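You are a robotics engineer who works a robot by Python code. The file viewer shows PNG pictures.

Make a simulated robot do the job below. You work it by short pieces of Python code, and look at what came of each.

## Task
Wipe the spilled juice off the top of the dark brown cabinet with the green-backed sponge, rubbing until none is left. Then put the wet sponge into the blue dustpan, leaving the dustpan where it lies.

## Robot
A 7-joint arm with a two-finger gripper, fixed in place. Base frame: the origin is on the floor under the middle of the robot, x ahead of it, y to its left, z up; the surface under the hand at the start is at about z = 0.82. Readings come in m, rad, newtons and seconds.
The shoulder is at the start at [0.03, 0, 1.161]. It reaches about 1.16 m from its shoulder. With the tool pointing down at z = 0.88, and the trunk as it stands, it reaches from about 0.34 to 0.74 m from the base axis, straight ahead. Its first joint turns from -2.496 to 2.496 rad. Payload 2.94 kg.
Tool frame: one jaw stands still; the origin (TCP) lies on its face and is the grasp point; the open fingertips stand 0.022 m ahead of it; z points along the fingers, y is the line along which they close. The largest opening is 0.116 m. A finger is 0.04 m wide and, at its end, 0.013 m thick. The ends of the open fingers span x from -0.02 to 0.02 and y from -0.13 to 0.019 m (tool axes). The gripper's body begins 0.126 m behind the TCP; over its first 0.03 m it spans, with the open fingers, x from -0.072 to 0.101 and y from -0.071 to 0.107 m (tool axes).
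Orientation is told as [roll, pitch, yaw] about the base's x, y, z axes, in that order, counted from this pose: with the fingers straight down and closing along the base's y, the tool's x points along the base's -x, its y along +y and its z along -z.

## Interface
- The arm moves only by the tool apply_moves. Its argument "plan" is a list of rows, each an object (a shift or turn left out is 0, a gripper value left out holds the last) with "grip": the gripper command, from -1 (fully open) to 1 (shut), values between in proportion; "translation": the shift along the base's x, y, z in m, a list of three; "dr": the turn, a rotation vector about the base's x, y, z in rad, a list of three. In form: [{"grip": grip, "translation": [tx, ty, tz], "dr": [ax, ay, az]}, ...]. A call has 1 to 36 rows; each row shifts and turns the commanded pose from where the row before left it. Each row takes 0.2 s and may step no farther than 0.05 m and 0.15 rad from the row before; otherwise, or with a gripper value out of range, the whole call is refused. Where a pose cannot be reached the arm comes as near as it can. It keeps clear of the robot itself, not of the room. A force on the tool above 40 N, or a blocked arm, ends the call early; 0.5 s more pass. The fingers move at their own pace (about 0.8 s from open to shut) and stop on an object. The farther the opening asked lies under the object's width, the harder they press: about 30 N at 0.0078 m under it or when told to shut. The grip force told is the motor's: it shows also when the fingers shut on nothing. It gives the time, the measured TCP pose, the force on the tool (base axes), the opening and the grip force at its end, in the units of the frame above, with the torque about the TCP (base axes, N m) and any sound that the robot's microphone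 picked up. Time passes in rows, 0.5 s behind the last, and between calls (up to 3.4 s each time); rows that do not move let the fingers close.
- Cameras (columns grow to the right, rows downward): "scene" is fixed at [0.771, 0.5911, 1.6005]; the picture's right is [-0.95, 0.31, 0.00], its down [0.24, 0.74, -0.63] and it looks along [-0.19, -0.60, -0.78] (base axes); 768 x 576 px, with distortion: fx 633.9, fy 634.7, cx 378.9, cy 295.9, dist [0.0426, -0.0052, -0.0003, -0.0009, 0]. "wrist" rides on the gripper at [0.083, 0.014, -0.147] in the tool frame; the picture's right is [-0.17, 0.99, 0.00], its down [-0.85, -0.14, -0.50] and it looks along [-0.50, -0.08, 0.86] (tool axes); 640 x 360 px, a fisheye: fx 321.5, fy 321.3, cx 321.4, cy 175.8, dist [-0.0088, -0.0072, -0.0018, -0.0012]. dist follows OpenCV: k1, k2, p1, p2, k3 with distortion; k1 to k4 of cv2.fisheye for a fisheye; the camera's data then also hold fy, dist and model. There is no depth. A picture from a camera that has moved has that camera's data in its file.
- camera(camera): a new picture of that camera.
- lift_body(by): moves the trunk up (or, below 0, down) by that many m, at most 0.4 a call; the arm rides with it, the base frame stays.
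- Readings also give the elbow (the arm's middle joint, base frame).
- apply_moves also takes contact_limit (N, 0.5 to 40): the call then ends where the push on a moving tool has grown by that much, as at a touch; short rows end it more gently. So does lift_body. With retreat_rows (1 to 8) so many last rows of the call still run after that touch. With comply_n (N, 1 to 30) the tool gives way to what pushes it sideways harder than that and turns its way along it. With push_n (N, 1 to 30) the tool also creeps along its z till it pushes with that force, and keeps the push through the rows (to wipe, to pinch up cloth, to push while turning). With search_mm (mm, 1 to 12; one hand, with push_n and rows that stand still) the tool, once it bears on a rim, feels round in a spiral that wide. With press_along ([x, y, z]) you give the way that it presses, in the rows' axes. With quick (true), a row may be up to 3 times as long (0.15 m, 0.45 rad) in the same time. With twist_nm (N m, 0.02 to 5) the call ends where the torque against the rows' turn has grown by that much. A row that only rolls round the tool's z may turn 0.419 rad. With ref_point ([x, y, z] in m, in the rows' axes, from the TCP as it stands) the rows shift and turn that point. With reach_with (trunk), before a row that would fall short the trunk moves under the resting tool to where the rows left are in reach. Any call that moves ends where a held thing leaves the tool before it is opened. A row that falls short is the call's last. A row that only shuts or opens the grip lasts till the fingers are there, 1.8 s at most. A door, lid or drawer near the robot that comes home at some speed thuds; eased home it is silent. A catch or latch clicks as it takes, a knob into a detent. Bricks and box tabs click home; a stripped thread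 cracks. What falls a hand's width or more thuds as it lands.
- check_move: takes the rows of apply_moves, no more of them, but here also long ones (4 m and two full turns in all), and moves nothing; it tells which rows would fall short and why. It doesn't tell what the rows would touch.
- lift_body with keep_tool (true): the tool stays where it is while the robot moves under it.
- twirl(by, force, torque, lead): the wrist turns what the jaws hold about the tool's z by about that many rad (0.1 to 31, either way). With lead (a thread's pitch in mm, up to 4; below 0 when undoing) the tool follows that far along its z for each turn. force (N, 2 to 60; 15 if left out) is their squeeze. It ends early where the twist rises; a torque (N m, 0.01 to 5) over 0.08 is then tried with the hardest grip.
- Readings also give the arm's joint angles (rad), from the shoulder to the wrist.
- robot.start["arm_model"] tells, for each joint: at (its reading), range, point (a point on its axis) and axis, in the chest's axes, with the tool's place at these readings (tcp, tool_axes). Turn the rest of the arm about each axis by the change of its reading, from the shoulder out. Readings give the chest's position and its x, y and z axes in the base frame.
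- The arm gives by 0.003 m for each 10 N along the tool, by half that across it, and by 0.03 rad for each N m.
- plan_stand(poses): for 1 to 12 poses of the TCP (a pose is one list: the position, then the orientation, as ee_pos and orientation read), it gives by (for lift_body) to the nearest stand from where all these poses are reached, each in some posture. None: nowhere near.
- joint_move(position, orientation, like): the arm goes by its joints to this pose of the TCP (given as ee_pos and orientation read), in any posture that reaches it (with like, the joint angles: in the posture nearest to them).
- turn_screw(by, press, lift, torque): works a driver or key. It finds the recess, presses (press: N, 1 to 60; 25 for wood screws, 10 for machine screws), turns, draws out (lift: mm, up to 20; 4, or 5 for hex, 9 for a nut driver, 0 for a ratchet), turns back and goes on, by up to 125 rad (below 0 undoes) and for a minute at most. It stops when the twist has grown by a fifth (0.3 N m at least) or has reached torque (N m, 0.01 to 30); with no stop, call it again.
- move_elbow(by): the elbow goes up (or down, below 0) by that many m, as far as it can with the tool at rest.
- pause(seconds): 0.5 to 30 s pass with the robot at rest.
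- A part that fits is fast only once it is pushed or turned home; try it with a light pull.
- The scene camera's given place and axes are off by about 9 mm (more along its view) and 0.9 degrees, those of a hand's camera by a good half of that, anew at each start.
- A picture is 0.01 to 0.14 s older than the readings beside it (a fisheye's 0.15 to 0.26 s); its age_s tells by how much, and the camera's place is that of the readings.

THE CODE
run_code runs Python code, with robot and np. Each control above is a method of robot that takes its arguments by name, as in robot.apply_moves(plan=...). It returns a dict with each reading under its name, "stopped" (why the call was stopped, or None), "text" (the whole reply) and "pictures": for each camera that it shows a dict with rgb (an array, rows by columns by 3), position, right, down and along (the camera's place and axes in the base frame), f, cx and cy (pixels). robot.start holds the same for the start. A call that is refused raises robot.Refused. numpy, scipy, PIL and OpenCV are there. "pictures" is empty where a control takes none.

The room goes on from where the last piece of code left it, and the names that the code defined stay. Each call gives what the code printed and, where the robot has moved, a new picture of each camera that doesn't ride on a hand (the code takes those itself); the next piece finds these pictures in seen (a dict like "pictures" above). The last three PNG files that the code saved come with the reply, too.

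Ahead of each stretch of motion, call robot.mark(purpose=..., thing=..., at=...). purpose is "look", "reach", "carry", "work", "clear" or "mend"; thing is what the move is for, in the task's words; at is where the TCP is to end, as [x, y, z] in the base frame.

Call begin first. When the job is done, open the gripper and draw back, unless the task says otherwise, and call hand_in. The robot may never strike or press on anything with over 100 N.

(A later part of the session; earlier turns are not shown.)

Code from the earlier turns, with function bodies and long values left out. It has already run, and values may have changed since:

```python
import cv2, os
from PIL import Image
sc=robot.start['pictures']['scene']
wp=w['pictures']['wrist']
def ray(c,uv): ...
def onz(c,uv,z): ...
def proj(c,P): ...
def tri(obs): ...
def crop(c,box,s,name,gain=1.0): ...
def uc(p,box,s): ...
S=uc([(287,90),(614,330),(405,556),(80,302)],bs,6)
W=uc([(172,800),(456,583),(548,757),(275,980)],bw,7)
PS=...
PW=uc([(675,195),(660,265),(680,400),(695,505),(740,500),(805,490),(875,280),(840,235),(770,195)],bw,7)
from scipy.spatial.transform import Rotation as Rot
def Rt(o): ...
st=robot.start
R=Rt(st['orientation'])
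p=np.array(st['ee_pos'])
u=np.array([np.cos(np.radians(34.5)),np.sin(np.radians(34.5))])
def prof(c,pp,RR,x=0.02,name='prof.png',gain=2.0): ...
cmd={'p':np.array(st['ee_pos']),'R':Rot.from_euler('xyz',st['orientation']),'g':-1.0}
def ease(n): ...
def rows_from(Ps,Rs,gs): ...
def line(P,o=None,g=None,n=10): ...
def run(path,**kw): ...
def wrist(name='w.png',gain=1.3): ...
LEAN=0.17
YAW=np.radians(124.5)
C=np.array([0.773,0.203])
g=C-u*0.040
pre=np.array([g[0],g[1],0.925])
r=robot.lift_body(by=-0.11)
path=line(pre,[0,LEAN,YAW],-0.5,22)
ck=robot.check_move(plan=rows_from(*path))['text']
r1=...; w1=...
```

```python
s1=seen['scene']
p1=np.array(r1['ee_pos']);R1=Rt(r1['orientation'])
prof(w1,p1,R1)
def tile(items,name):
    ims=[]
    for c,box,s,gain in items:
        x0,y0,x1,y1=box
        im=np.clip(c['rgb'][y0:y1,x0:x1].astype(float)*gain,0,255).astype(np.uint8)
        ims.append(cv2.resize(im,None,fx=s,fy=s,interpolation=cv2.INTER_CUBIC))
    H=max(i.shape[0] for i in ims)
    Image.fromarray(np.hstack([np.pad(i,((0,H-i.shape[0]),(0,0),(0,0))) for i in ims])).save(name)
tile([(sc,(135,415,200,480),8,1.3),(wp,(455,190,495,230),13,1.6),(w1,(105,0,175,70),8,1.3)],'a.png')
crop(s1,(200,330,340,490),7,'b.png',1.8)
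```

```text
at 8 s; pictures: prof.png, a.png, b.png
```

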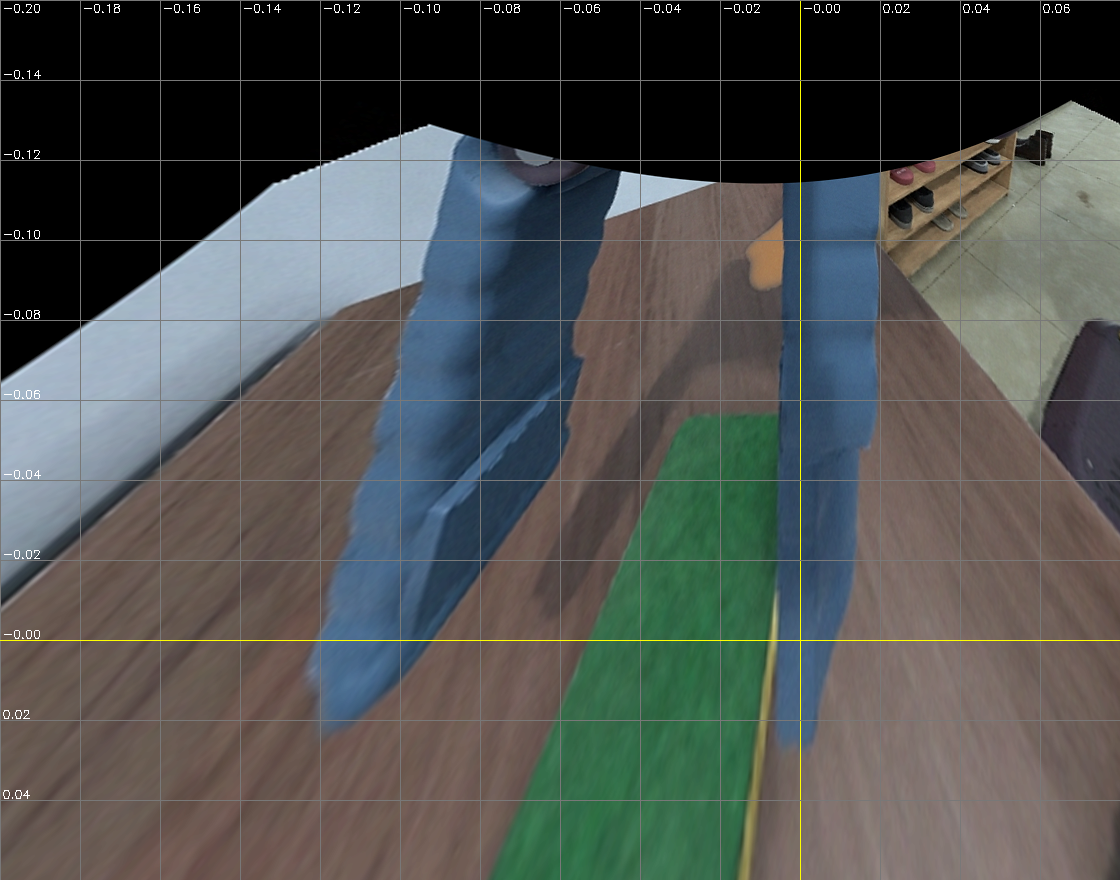

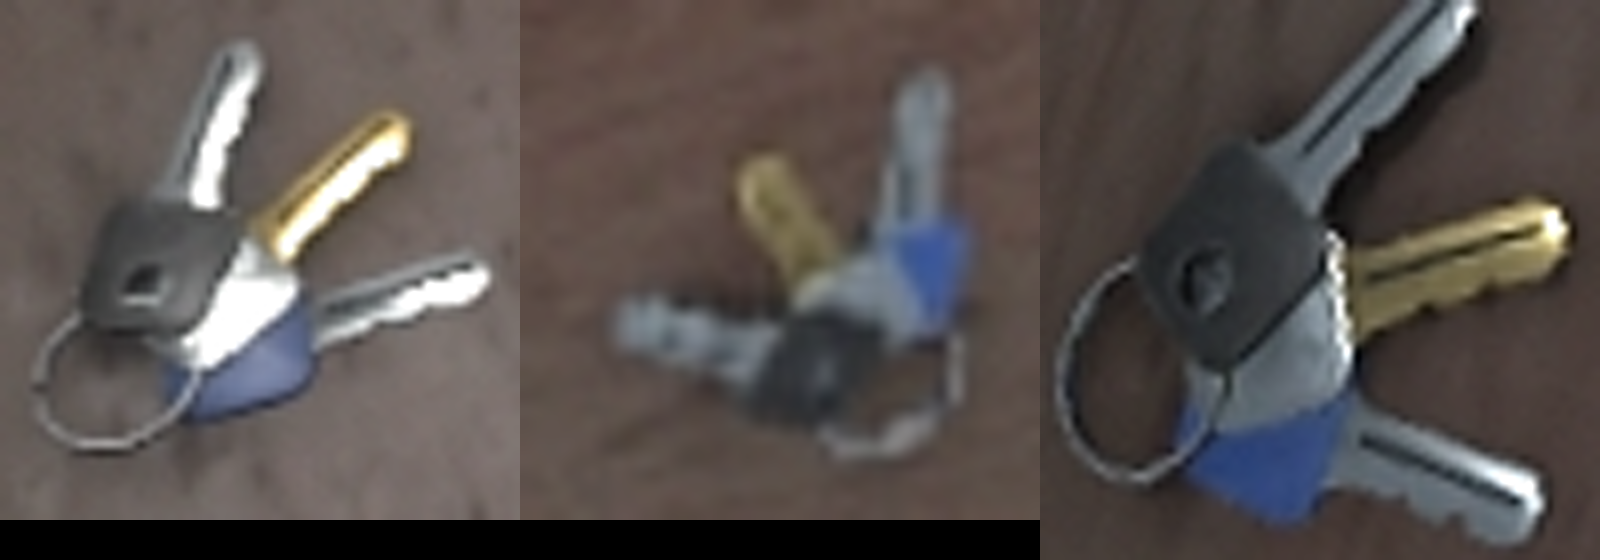

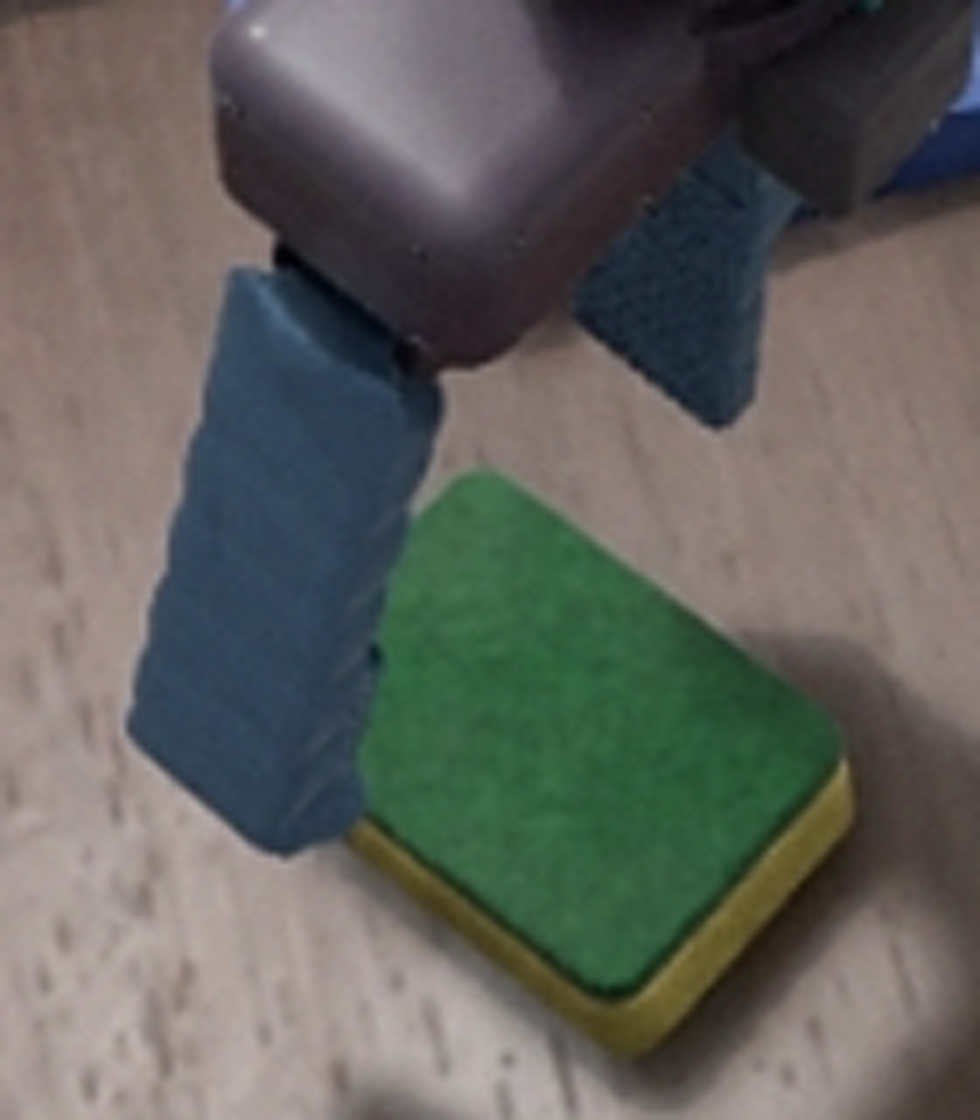

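```python
from scipy.optimize import least_squares
print((wp['position']-p)@R,(w1['position']-p1)@R1)
def h(x,y): return np.array([x,y])/2-0.25
F={
'keyB':{'s':uc((490,272),(135,415),8),'0':uc((928-520,68),(455,190),13),'1':uc((1543-1040,512),(105,0),8)},
'keyG':{'s':uc((405,118),(135,415),8),'0':uc((752-520,155),(455,190),13),'1':uc((1570-1040,226),(105,0),8)},
'hole':{'s':uc((143,285),(135,415),8),'0':uc((818-520,372),(455,190),13),'1':uc((1200-1040,282),(105,0),8)},
'ring':{'s':uc((115,380),(135,415),8),'1':uc((1145-1040,370),(105,0),8)},
'spA':{'s':S[0],'0':W[0],'1':h(577,161)},
'spB':{'s':S[1],'0':W[1]},
'spC':{'s':S[2],'0':W[2],'1':h(462,426)},
'spD':{'s':S[3],'0':W[3],'1':h(409,194)},
'spot':{'s':h(575,685),'0':h(857,260),'1':h(803,56)},
'spot2':{'s':h(643,629),'0':h(816,192),'1':h(952,15)},
'lipL':{'s':h(780,678),'0':h(893,73),'1':h(1026,257)},
'lipR':{'s':h(689,455),'0':h(575,112)},
'tinB':{'s':h(504,403),'0':h(492,308)},
'hh':{'s':h(284,620),'0':h(782,492)},
'knob':{'s':h(438,299),'0':h(375,386)},
'tip':{'s':PS[0],'0':PW[0]},
'cFR':{'s':h(510,74),'0':h(49,290)},
'cBL':{'0':h(1174,436),'1':h(97,533)},
'cloth':{'s':h(344,121),'0':h(133,426)},
}
def axes(c): return np.stack([c['right'],c['down'],c['along']],1)
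def adj(c,x):
    A=axes(c);B=A@Rot.from_rotvec(x[3:]).as_matrix();d=dict(c)
    d['position']=c['position']+A@x[:3];d['right'],d['down'],d['along']=B.T;return d
names=list(F)
cams0={'s':sc,'0':wp,'1':w1}
X0=np.array([tri([(cams0[k],v) for k,v in F[n].items()])[0] for n in names])
fing=[((0.02,0,0.022),uc((572,310),(200,330),7)),((-0.02,0,0.022),uc((720,434),(200,330),7))]
def res(x):
    cs={'s':adj(sc,x[:6]),'0':adj(wp,x[6:12]),'1':adj(w1,x[6:12])};X=x[12:].reshape(-1,3);out=[]
    for n,P in zip(names,X):
        for k,v in F[n].items(): out+=list((proj(cs[k],P)[0]-v)/0.7)
    for q,v in fing: out+=list((proj(cs['s'],p1+R1@np.array(q))[0]-v)/2)
    for k,pp,RR in(('0',p,R),('1',p1,R1)):
        out+=list((proj(cs[k],pp+RR@np.array([0.02,0,0.022]))[0]-h(609,243))/np.array([3,5]))
    D=dict(zip(names,X))
    out+=[(D['cFR'][2]-D['cBL'][2])/0.002,(D['tip'][2]-D['cBL'][2])/0.002,(D['keyB'][2]-0.002-D['cBL'][2])/0.002]
    out+=[(D[a][2]-D['spA'][2])/0.001 for a in('spB','spC','spD')]
    out+=list(x[:3]/0.007)+list(x[3:6]/0.011)+list(x[6:9]/0.004)+list(x[9:12]/0.006)
    return np.array(out)
sol=least_squares(res,np.r_[np.zeros(12),X0.ravel()],loss='soft_l1',x_scale=0.01)
xs,xw=sol.x[:6],sol.x[6:12];print(xs,xw,sol.cost)
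D=dict(zip(names,sol.x[12:].reshape(-1,3)))
for n in names: print(n,D[n])
print(np.round(res(sol.x),1))
```

```text
[ 0.0832  0.0126 -0.1475] [ 0.0812  0.0141 -0.1465]
[-0.0018  0.0054 -0.0023 -0.0124  0.016   0.009 ] [ 0.0053 -0.0003  0.0062 -0.0023  0.0084 -0.0024] 50.6540804264191
keyB [0.8796 0.1796 0.8188]
keyG [0.8878 0.1493 0.8214]
hole [0.9309 0.1678 0.825 ]
ring [0.9376 0.1805 0.8212]
spA [0.7731 0.1499 0.8494]
spB [0.7211 0.2289 0.8493]
spC [0.7743 0.265  0.8502]
spD [0.8265 0.1857 0.8493]
spot [0.7191 0.0789 0.8472]
spot2 [0.6666 0.025  0.8229]
lipL [0.5793 0.0965 0.818 ]
lipR [ 0.579  -0.1414  0.8217]
tinB [ 0.7151 -0.2354  0.8377]
hh [ 0.9107 -0.0238  0.8772]
knob [ 0.7457 -0.3375  0.8791]
tip [0.6353 0.319  0.8167]
cFR [ 0.5933 -0.7857  0.8164]
cBL [1.0213 0.5226 0.8166]
cloth [ 0.7852 -0.743   0.8188]
[-0.6 -0.2 -0.6  0.1  0.3  0.6  0.  -0.1 -0.7  0.2 -0.1  0.3  0.3  0.4
  1.4  0.5  0.2 -0.6  0.3  0.1 -0.2 -0.2  0.4 -0.4 -0.2  1.9 -0.   0.3
 -0.9 -0.2  0.6 -1.3  0.2  0.8 -0.4  0.5  0.3 -0.2 -0.1 -0.4 -0.6 -0.5
 -0.3  0.3 10.   0.5 24.9 -0.3 -0.1 -2.6 -0.8  0.2 -1.2  0.8  0.4  1.
  1.  -1.2  0.4 -0.  -0.7 -0.3 -0.5 -0.1  0.1 -0.4  0.2  0.1 -0.1  0.2
 -0.2 -0.2  0.1 -0.4 -0.2 -0.2  0.1 -0.2 -0.5  0.   0.3 -0.7  0.4  0.2
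 -0.2  0.5  0.1  0.2  0.1 -0.  -0.  -0.   0.1 -0.1 -1.   0.3  0.5  1.
  0.8 -0.1 -0.8 -0.4 -0.1  0.   0.1 -0.1  0.8 -0.1 -0.3  0.8 -0.3 -1.1
  1.5  0.8  1.3 -0.1  1.5 -0.4  1.4 -0.4]
at 8 s; pictures: none, as the robot has not moved
```

```python
F.pop('spot');names=list(F);X0=np.array([D[n] for n in names])
sol=least_squares(res,np.r_[xs,xw,X0.ravel()],loss='soft_l1',x_scale=0.01)
xs,xw=sol.x[:6],sol.x[6:12];print(xs,xw,sol.cost)
D=dict(zip(names,sol.x[12:].reshape(-1,3)))
for n in ('spA','spB','spC','spD','tip','keyB','cBL','lipL','lipR','spot2'): print(n,D[n])
ZT=0.817
def top(c,z=ZT,box=(0.56,0.88,0.10,0.54),res_=0.0005,gain=1.4,grid=True):
    c=adj(c,xw if c['model']=='fisheye' else xs)
    X,Y=np.meshgrid(np.arange(box[0],box[1],res_),np.arange(box[3],box[2],-res_))
    uv=proj(c,np.stack([X.ravel(),Y.ravel(),np.full(X.size,z)],1)).reshape(*X.shape,2).astype(np.float32)
    im=np.clip(cv2.remap(c['rgb'],uv[...,0],uv[...,1],cv2.INTER_CUBIC)*gain,0,255).astype(np.uint8)
    if grid:
        for x in np.arange(np.ceil(box[0]*20)/20,box[1],0.05):
            i=int(round((x-box[0])/res_));cv2.line(im,(i,0),(i,im.shape[0]),(170,170,170),1);cv2.putText(im,'%.2f'%x,(i+2,12),0,0.4,(255,255,255))
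        for y in np.arange(np.ceil(box[2]*20)/20,box[3],0.05):
            i=int(round((box[3]-y)/res_));cv2.line(im,(0,i),(im.shape[1],i),(170,170,170),1);cv2.putText(im,'%.2f'%y,(2,i-2),0,0.4,(255,255,255))
    return im
Image.fromarray(np.hstack([top(sc),top(wp)])).save('a.png')
Image.fromarray(np.hstack([top(c,0.8495,(0.69,0.86,0.12,0.29),0.0003) for c in (sc,w1)])).save('b.png')
Image.fromarray(np.hstack([top(c,0.821,(0.55,0.87,-0.2,0.16)) for c in (sc,wp)])).save('c.png')
```

```text
[-0.003   0.0058 -0.0014 -0.012   0.017   0.0076] [ 0.0053  0.      0.0067 -0.0015  0.0085 -0.0023] 15.380876907097468
spA [0.773  0.15   0.8493]
spB [0.7212 0.2287 0.8492]
spC [0.7742 0.2649 0.8502]
spD [0.8263 0.1858 0.8492]
tip [0.6354 0.3186 0.8167]
keyB [0.8793 0.1797 0.8187]
cBL [1.0208 0.522  0.8166]
lipL [0.5794 0.0967 0.818 ]
lipR [ 0.5791 -0.1414  0.8216]
spot2 [0.6666 0.0252 0.823 ]
at 8 s; pictures: a.png, b.png, c.png
```

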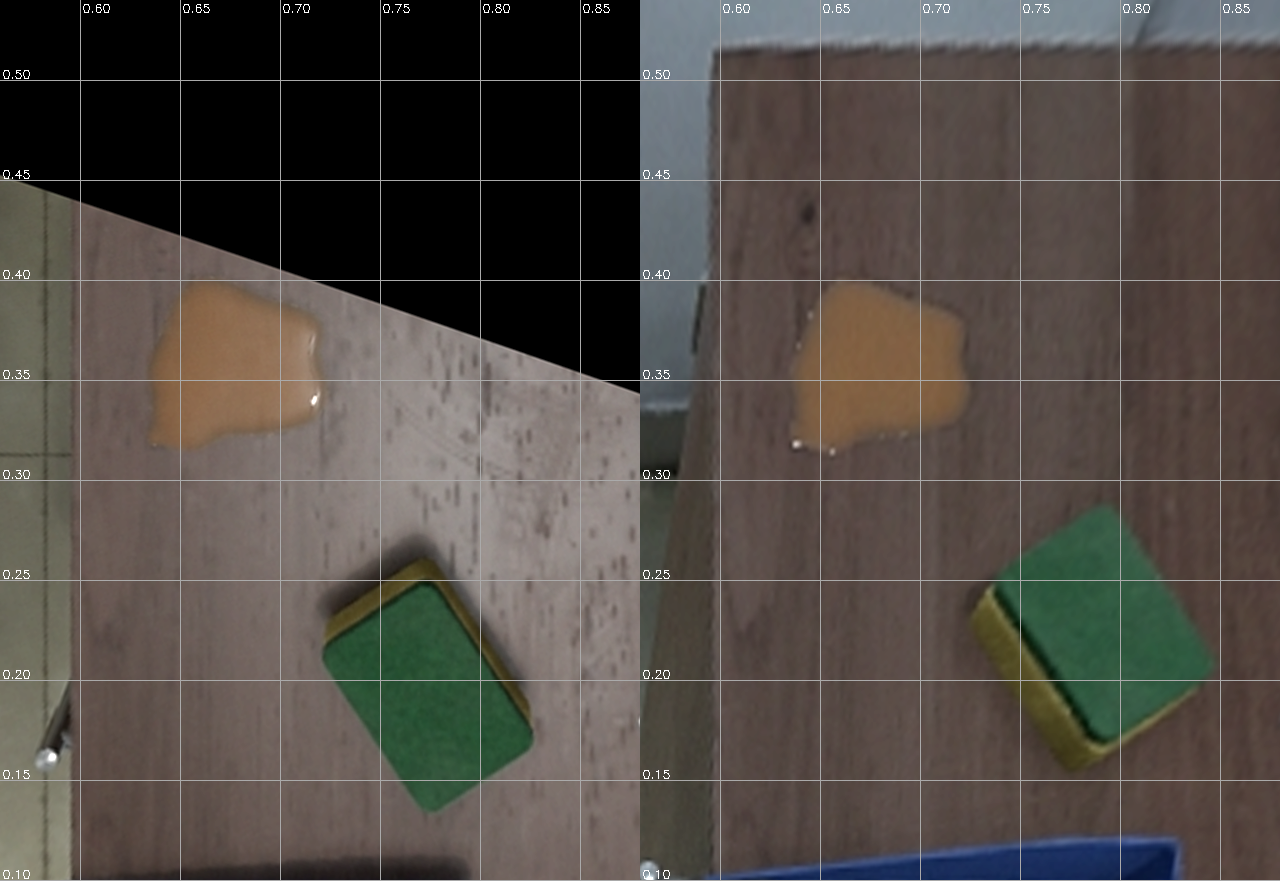

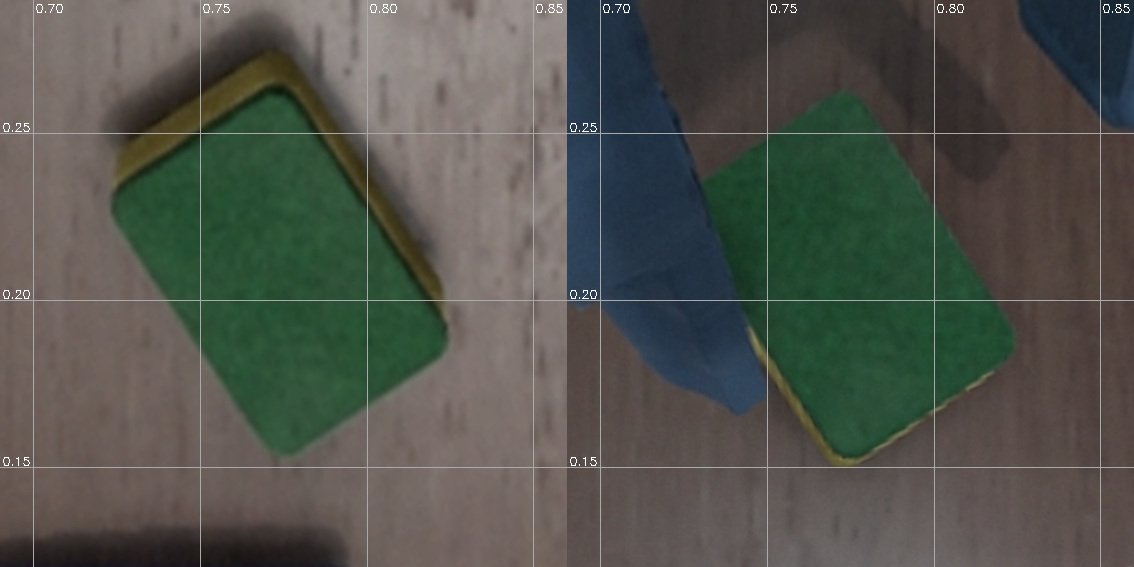

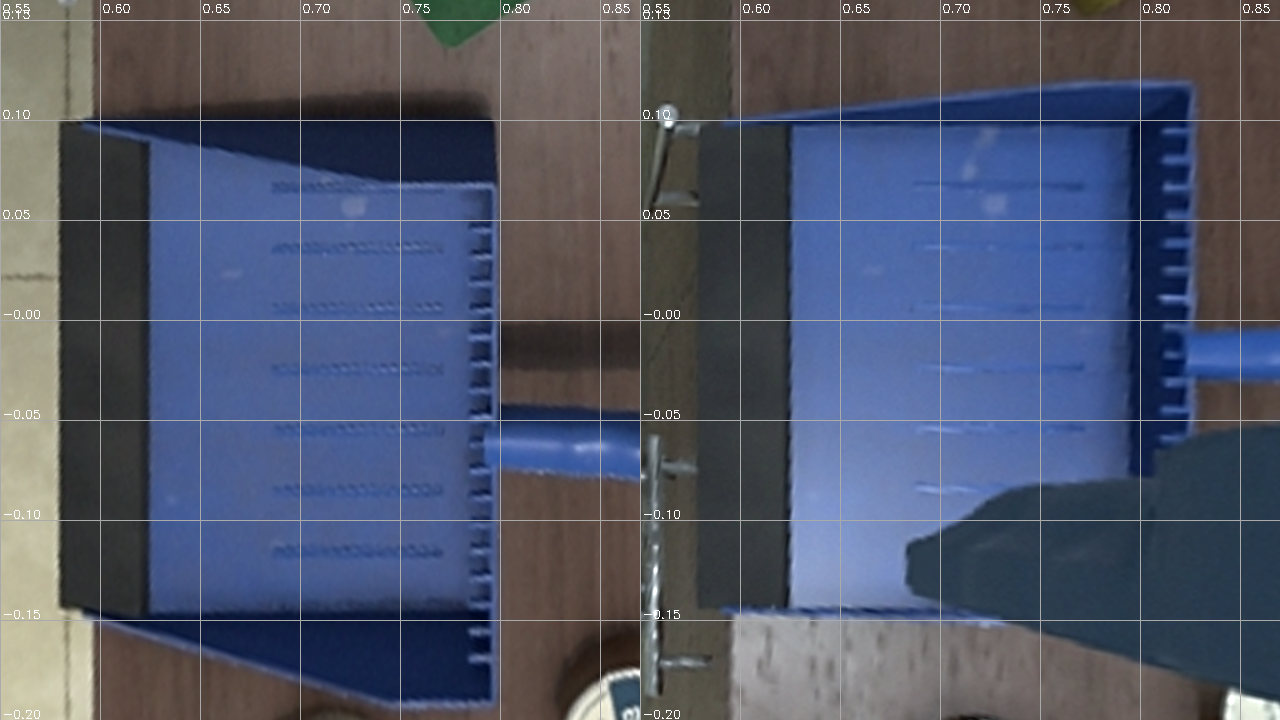

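```python
YAW=np.radians(124.0)
u=np.array([np.cos(YAW-np.pi/2),np.sin(YAW-np.pi/2)]);xd=np.array([-np.cos(YAW),-np.sin(YAW)])
C=np.array([0.7735,0.2075]);g=C-0.0365*u-0.002*xd
G=np.array([g[0],g[1],0.8535]);print(G)
robot.mark(purpose='reach',thing='green-backed sponge',at=[float(v) for v in G])
path=line(G,[0,LEAN,YAW],-0.5,7)
gq=1-2*0.055/0.116
for k in range(2):
    path[0].append(G);path[1].append(path[1][-1]);path[2].append(gq)
ck=robot.check_move(plan=rows_from(*path))['text'];print(ck)
if 'every row' in ck:
    r2=run(path); w2=wrist()
```

```text
[0.7421 0.1887 0.8535]
every row is in reach
time: 10.2
ee_pos: [0.7398, 0.1896, 0.8524]
orientation: [-0.005, 0.171, 2.162]
force: [0.8, 0.8, 1.1]
mean force: [0.64, 0.42, 1.04]
moment: [0.03, -0.05, -0.02]
finger_gap: 0.0564
finger_force: 3.7
joint angles: [-0.077, 0.532, -0.18, 0.007, -0.178, 0.496, -1.714]
elbow: [0.5048, 0.146, 1.2153]
joints allow a turn about the tool's z of: [4.887, -1.222]
trunk travel left (down, up): [-0.229, 0.261]
chest position: [0.0029, 0.0006, 1.136]
chest axes: [[1.0, 0.0, -0.0025], [0.0, 1.0, -0.0008], [0.0025, 0.0008, 1.0]]
at 10 s; pictures: scene, w.png
```

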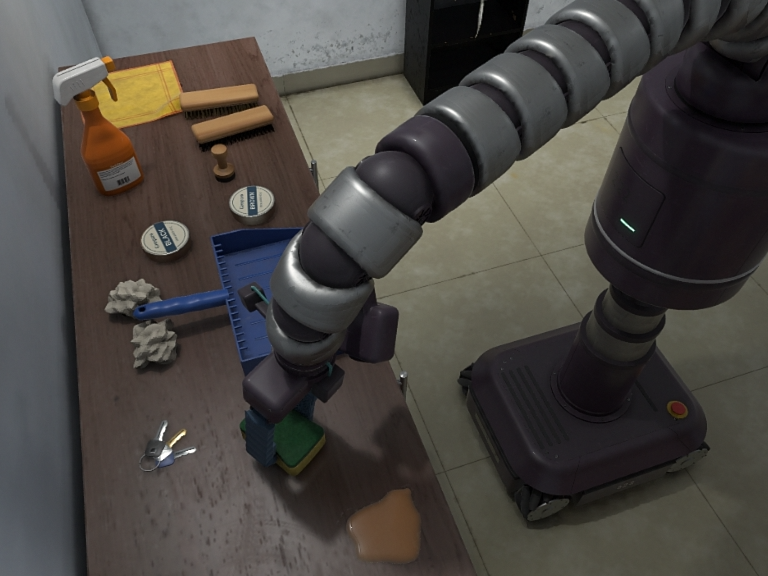

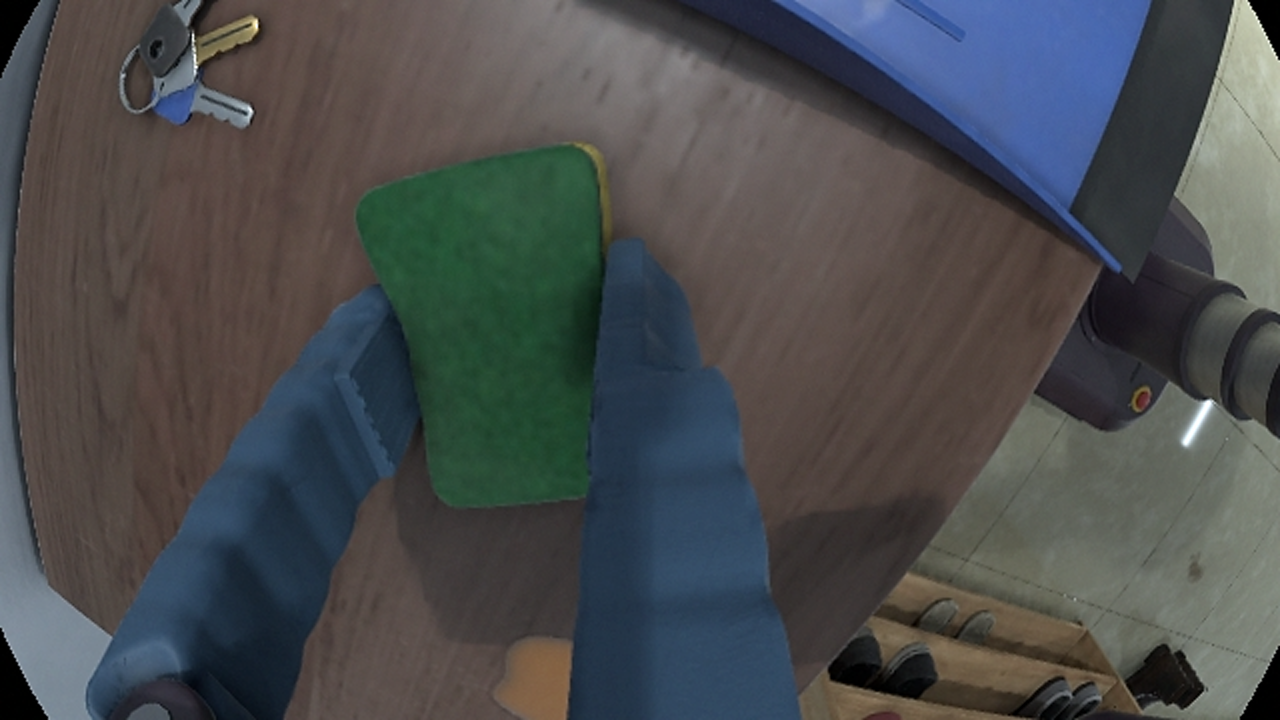

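```python
gq=1-2*0.042/0.116
r3=run(([cmd['p']]*2,[cmd['R']]*2,[gq]*2)); w3=wrist()
s3=robot.camera(camera='scene')['pictures']['scene']
crop(s3,(220,380,340,490),8,'b.png',1.8)
prof(adj(w3,xw),np.array(r3['ee_pos']),Rt(r3['orientation']))
```

```text
time: 12.0
ee_pos: [0.74, 0.1894, 0.8524]
orientation: [-0.001, 0.168, 2.163]
force: [0.0, -0.5, 2.9]
mean force: [0.22, 0.29, 1.92]
moment: [0.03, -0.05, 0.02]
finger_gap: 0.0434
finger_force: 6.8
joint angles: [-0.077, 0.536, -0.178, 0.002, -0.18, 0.499, -1.719]
elbow: [0.5042, 0.1419, 1.2147]
joints allow a turn about the tool's z of: [4.887, -1.222]
trunk travel left (down, up): [-0.229, 0.261]
chest position: [0.0027, 0.0005, 1.136]
chest axes: [[1.0, 0.0, -0.0024], [0.0, 1.0, -0.0008], [0.0024, 0.0008, 1.0]]
at 12 s; pictures: scene, w.png, b.png, prof.png
```

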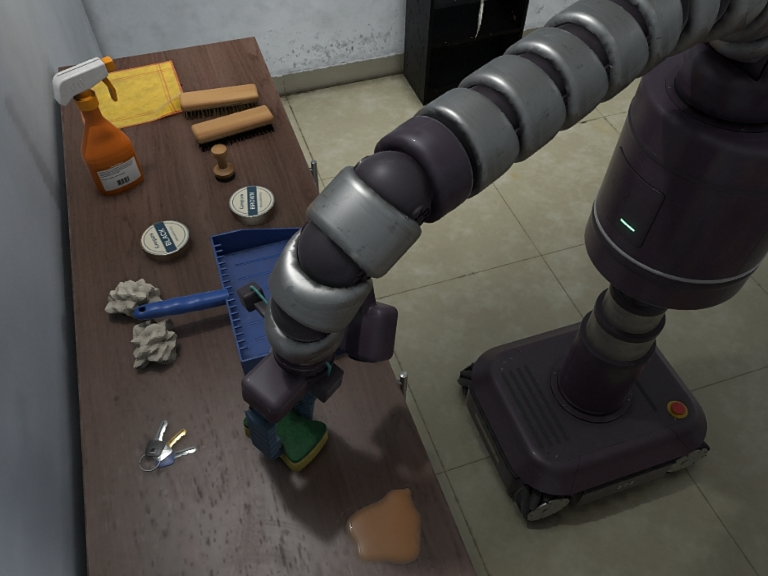

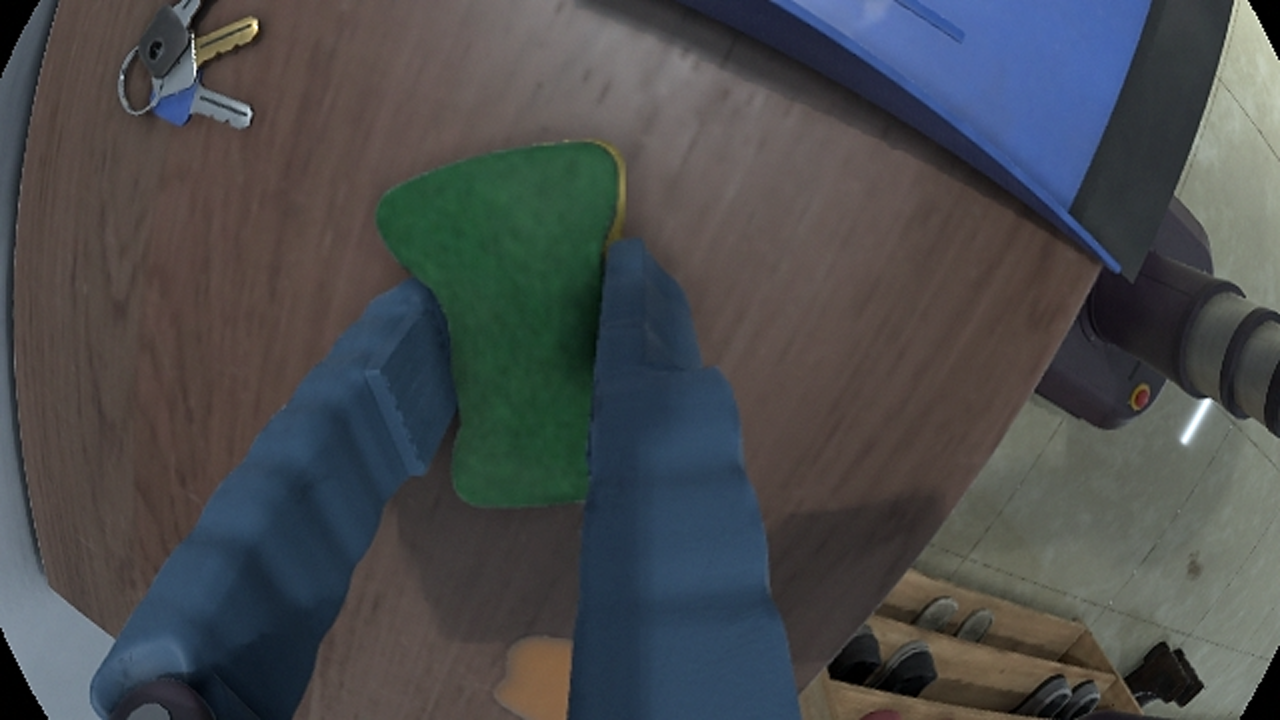

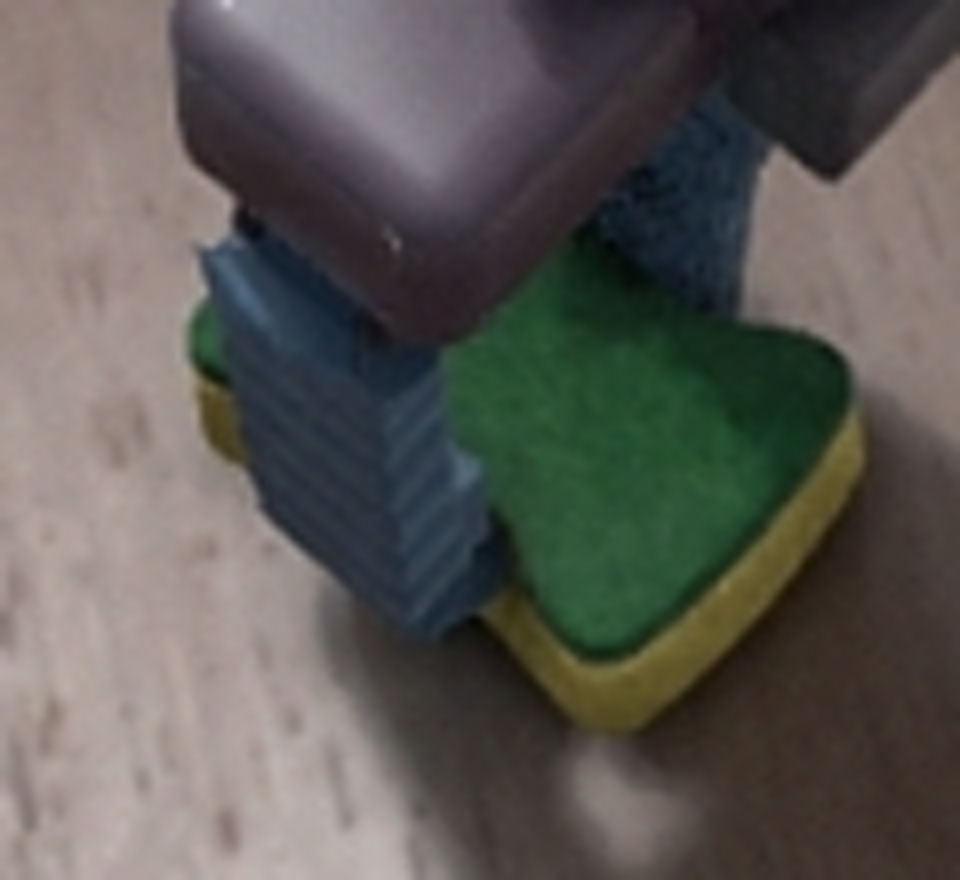

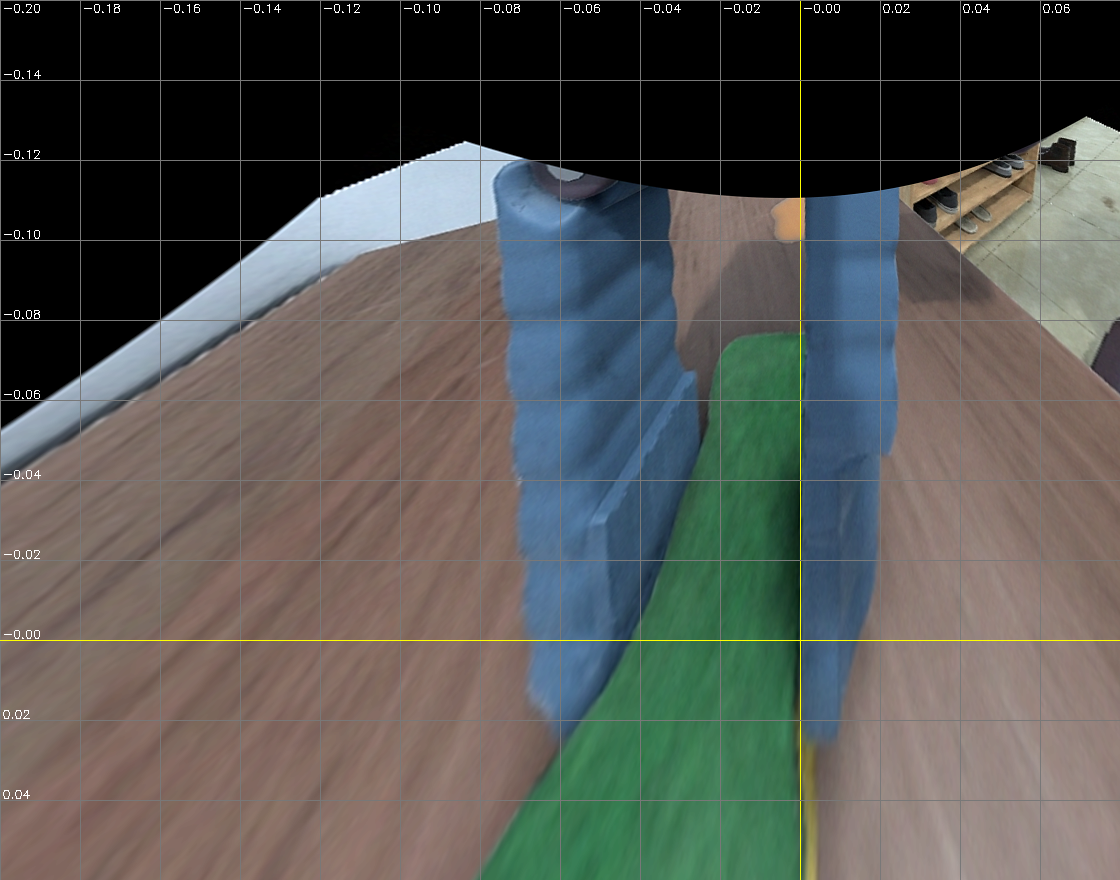

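```python
def arc(P,o,hgt,n,g=None):
    Ps,Rs,gs=line(P,o,g,n);s=ease(n);A=cmd['p'];B=np.array(P,float)
    c1=A+[0,0,hgt/0.75];c2=B+[0,0,hgt/0.75]
    Ps=[(1-t)**3*A+3*(1-t)**2*t*c1+3*(1-t)*t*t*c2+t**3*B for t in s]
    r0=cmd['R'];dv=(Rs[-1]*r0.inv()).as_rotvec()
    Rs=[Rot.from_rotvec(dv*(3*t*t-2*t**3))*r0 for t in s]
    return Ps,Rs,gs
WY=np.radians(177);OW=[0,LEAN,WY]
def tcp_for(c,z,yaw=WY):
    u=np.array([np.cos(yaw-np.pi/2),np.sin(yaw-np.pi/2)]);xd=np.array([-np.cos(yaw),-np.sin(yaw)])
    q=np.array(c)-0.022*u-0.002*xd;return np.array([q[0],q[1],z])
T=tcp_for((0.678,0.405),0.856)
path=arc(T,OW,0.035,16)
ck=robot.check_move(plan=rows_from(*path)+[{'translation':[0,0,-0.008]},{'translation':[0,-0.11,0]},{'translation':[0.015,0,0]},{'translation':[0,0.11,0]},{'translation':[-0.03,0,0]},{'translation':[0,-0.11,0]}])['text'];print(T,ck)
if 'every row' in ck:
    robot.mark(purpose='carry',thing='green-backed sponge to the spilled juice',at=[float(v) for v in T])
    r4=run(path); w4=wrist()
```

```text
[0.6749 0.3831 0.856 ] every row is in reach
time: 15.5
ee_pos: [0.6736, 0.3826, 0.8556]
orientation: [-0.002, 0.167, 3.087]
force: [-0.2, 1.2, 0.7]
moment: [0.07, -0.02, 0.03]
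finger_gap: 0.0434
finger_force: 6.7
joint angles: [-0.12, 0.552, -0.318, -0.021, -0.171, 0.489, -2.328]
elbow: [0.4532, 0.2372, 1.2035]
joints allow a turn about the tool's z of: [5.585, -0.524]
trunk travel left (down, up): [-0.229, 0.261]
chest position: [0.0026, 0.0014, 1.1351]
chest axes: [[1.0, 0.0, -0.0022], [0.0, 1.0, -0.0013], [0.0022, 0.0013, 1.0]]
at 16 s; pictures: scene, w.png
```

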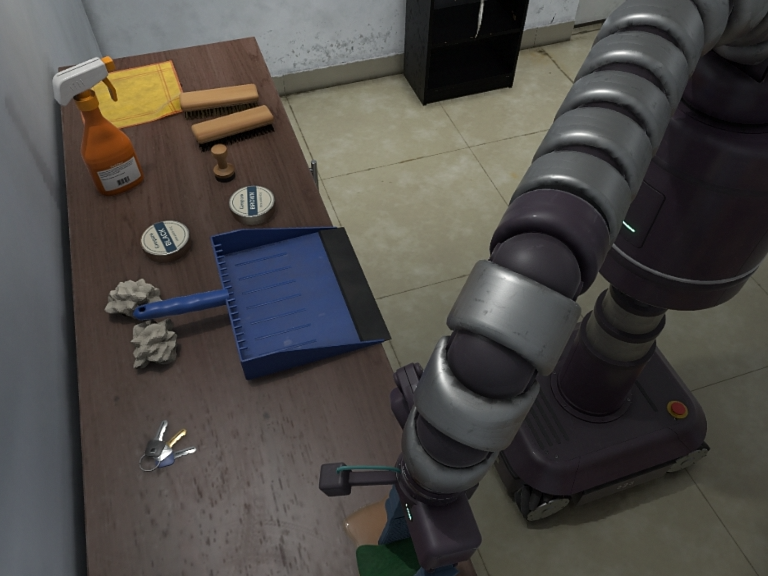

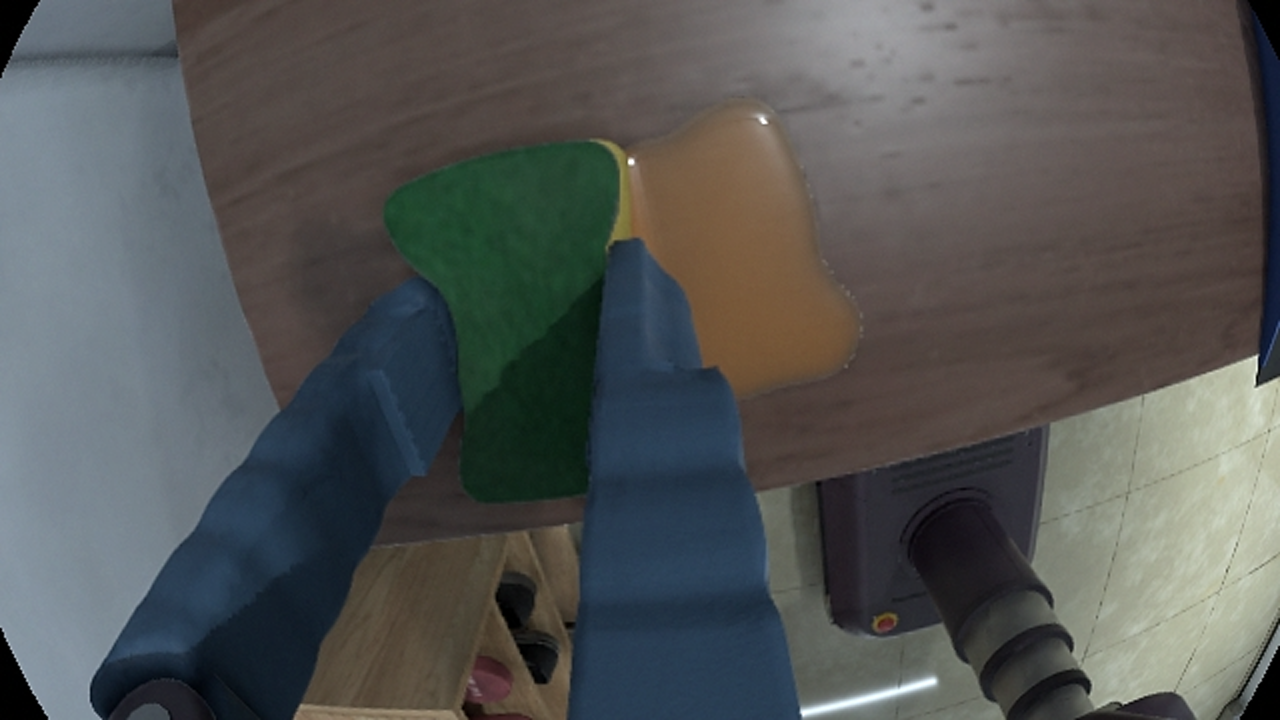

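```python
T=tcp_for((0.678,0.295),cmd['p'][2])
Ps,Rs,gs=line(T,None,None,20)
path=([cmd['p']]*4+Ps,[cmd['R']]*24,[cmd['g']]*24)
robot.mark(purpose='work',thing='spilled juice',at=[float(T[0]),float(T[1]),0.851])
r5=run(path,push_n=4.5,press_along=[0,0,-1]); w5=wrist()
s5=robot.camera(camera='scene')['pictures']['scene']
Image.fromarray(np.hstack([top(s5),top(w5)])).save('a.png')
```

```text
time: 20.8
ee_pos: [0.6735, 0.2733, 0.8502]
orientation: [-0.006, 0.169, 3.085]
force: [1.0, 1.8, 3.8]
moment: [0.18, -0.04, -0.01]
finger_gap: 0.044
finger_force: 8.3
joint angles: [0.157, 0.449, -0.421, 0.124, 0.066, 0.365, -2.429]
elbow: [0.455, 0.1618, 1.2585]
joints allow a turn about the tool's z of: [5.934, -0.524]
trunk travel left (down, up): [-0.229, 0.261]
chest position: [0.0024, 0.001, 1.135]
chest axes: [[1.0, 0.0, -0.002], [0.0, 1.0, -0.001], [0.002, 0.001, 1.0]]
at 21 s; pictures: scene, w.png, a.png
```

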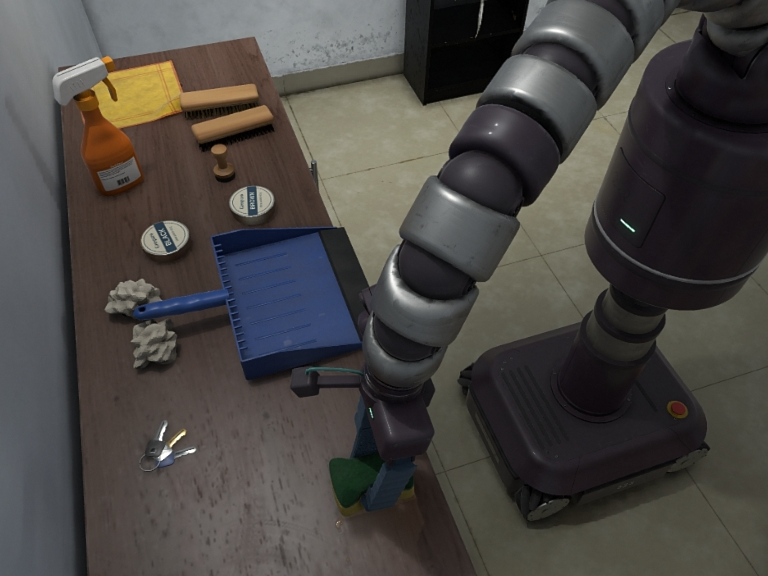

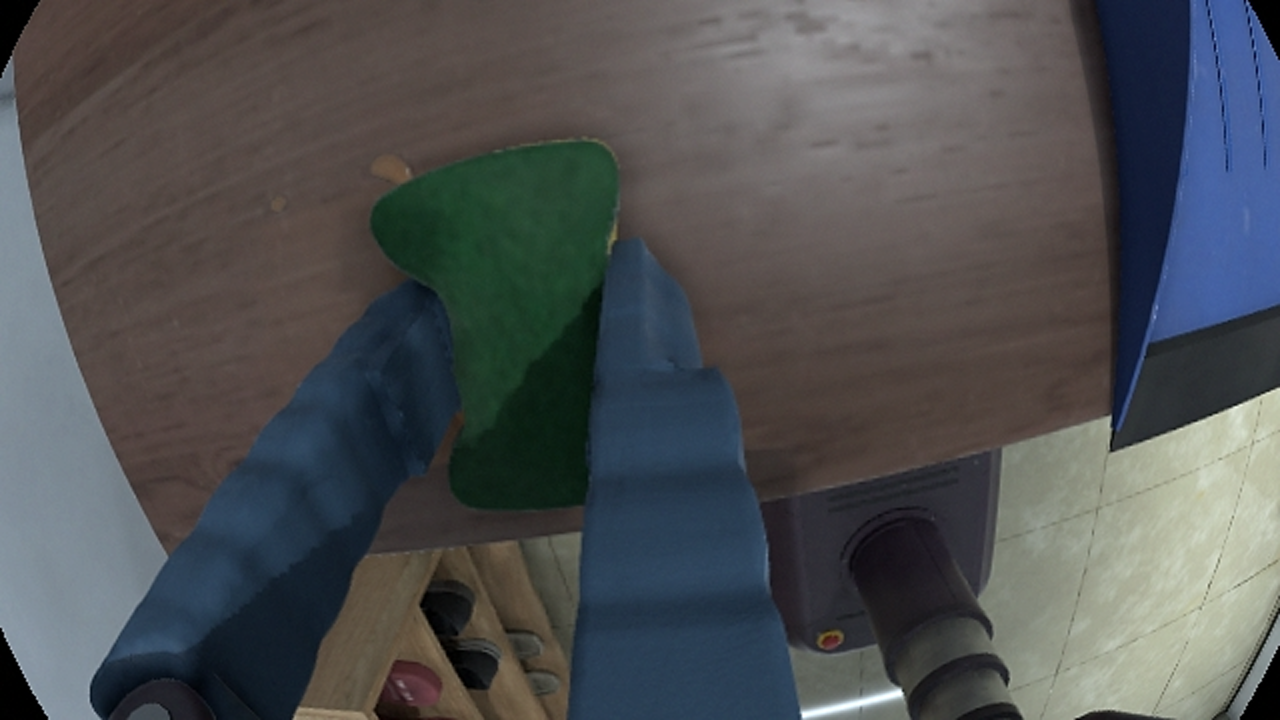

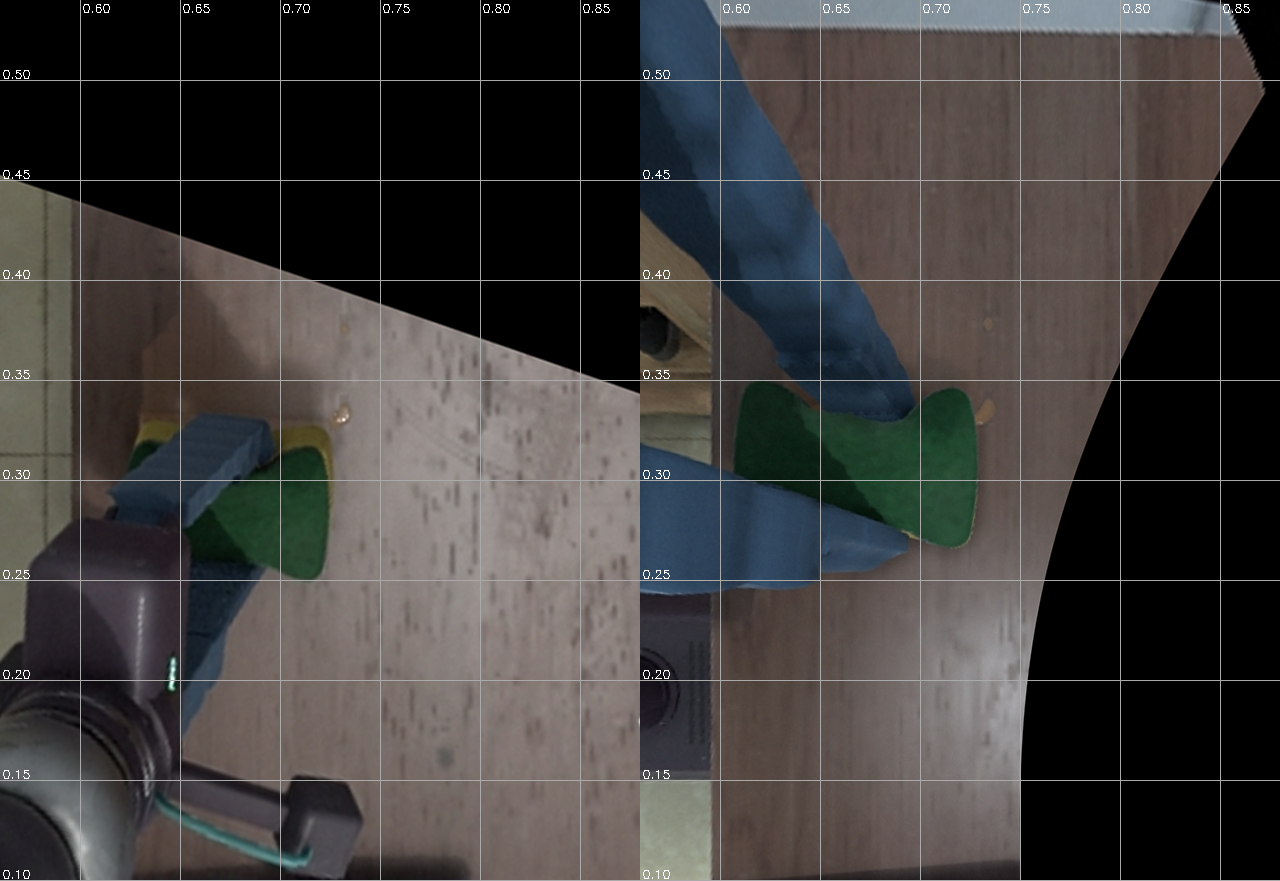

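```python
from scipy.interpolate import CubicSpline
cmd['p'][2]=0.849
def rub(pts,n):
    P=np.array([cmd['p']]+[tcp_for(q,cmd['p'][2]) for q in pts])
    d=np.r_[0,np.cumsum(np.sqrt(np.linalg.norm(np.diff(P,axis=0),axis=1)))]
    Q=CubicSpline(d,P,bc_type='natural')(np.linspace(0,d[-1],2000))
    L=np.r_[0,np.cumsum(np.linalg.norm(np.diff(Q,axis=0),axis=1))]
    v=np.ones(n);v[0]=v[-1]=0.5;s=np.cumsum(v)/v.sum()*L[-1]
    Ps=[np.array([np.interp(k,L,Q[:,j]) for j in range(3)]) for k in s]
    print('length',L[-1],'max r',np.hypot(Q[:,0],Q[:,1]).max(),Q.min(0),Q.max(0))
    return Ps,[cmd['R']]*n,[cmd['g']]*n
loop=[(0.704,0.315),(0.705,0.37),(0.692,0.408),(0.662,0.408),(0.653,0.36),(0.656,0.305),(0.678,0.288)]
path=rub(loop+loop[:-2]+[(0.655,0.305),(0.672,0.27)],36)
ck=robot.check_move(plan=rows_from(*path))['text'];print(ck)
if 'every row' in ck:
    robot.mark(purpose='work',thing='spilled juice',at=[float(v) for v in path[0][-1]])
    r6=run(path,push_n=4.5,press_along=[0,0,-1]); w6=wrist()
    s6=robot.camera(camera='scene')['pictures']['scene']
    Image.fromarray(np.hstack([top(s6),top(w6)])).save('a.png')
```

```text
length 0.6101684347779769 max r 0.7915641296162365 [0.6488 0.2481 0.849 ] [0.7047 0.391  0.849 ]
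every row is in reach
time: 28.4
ee_pos: [0.6652, 0.2481, 0.8493]
orientation: [-0.008, 0.164, 3.086]
force: [-0.6, 2.5, 5.4]
moment: [0.16, 0.01, 0.04]
finger_gap: 0.044
finger_force: 8.7
joint angles: [0.41, 0.475, -0.557, 0.077, 0.026, 0.401, -2.386]
elbow: [0.4467, 0.1237, 1.2408]
joints allow a turn about the tool's z of: [5.585, -0.524]
trunk travel left (down, up): [-0.229, 0.261]
chest position: [0.0009, 0.0003, 1.1347]
chest axes: [[1.0, 0.0, -0.0019], [0.0, 1.0, -0.0007], [0.0019, 0.0007, 1.0]]
at 28 s; pictures: scene, w.png, a.png
```

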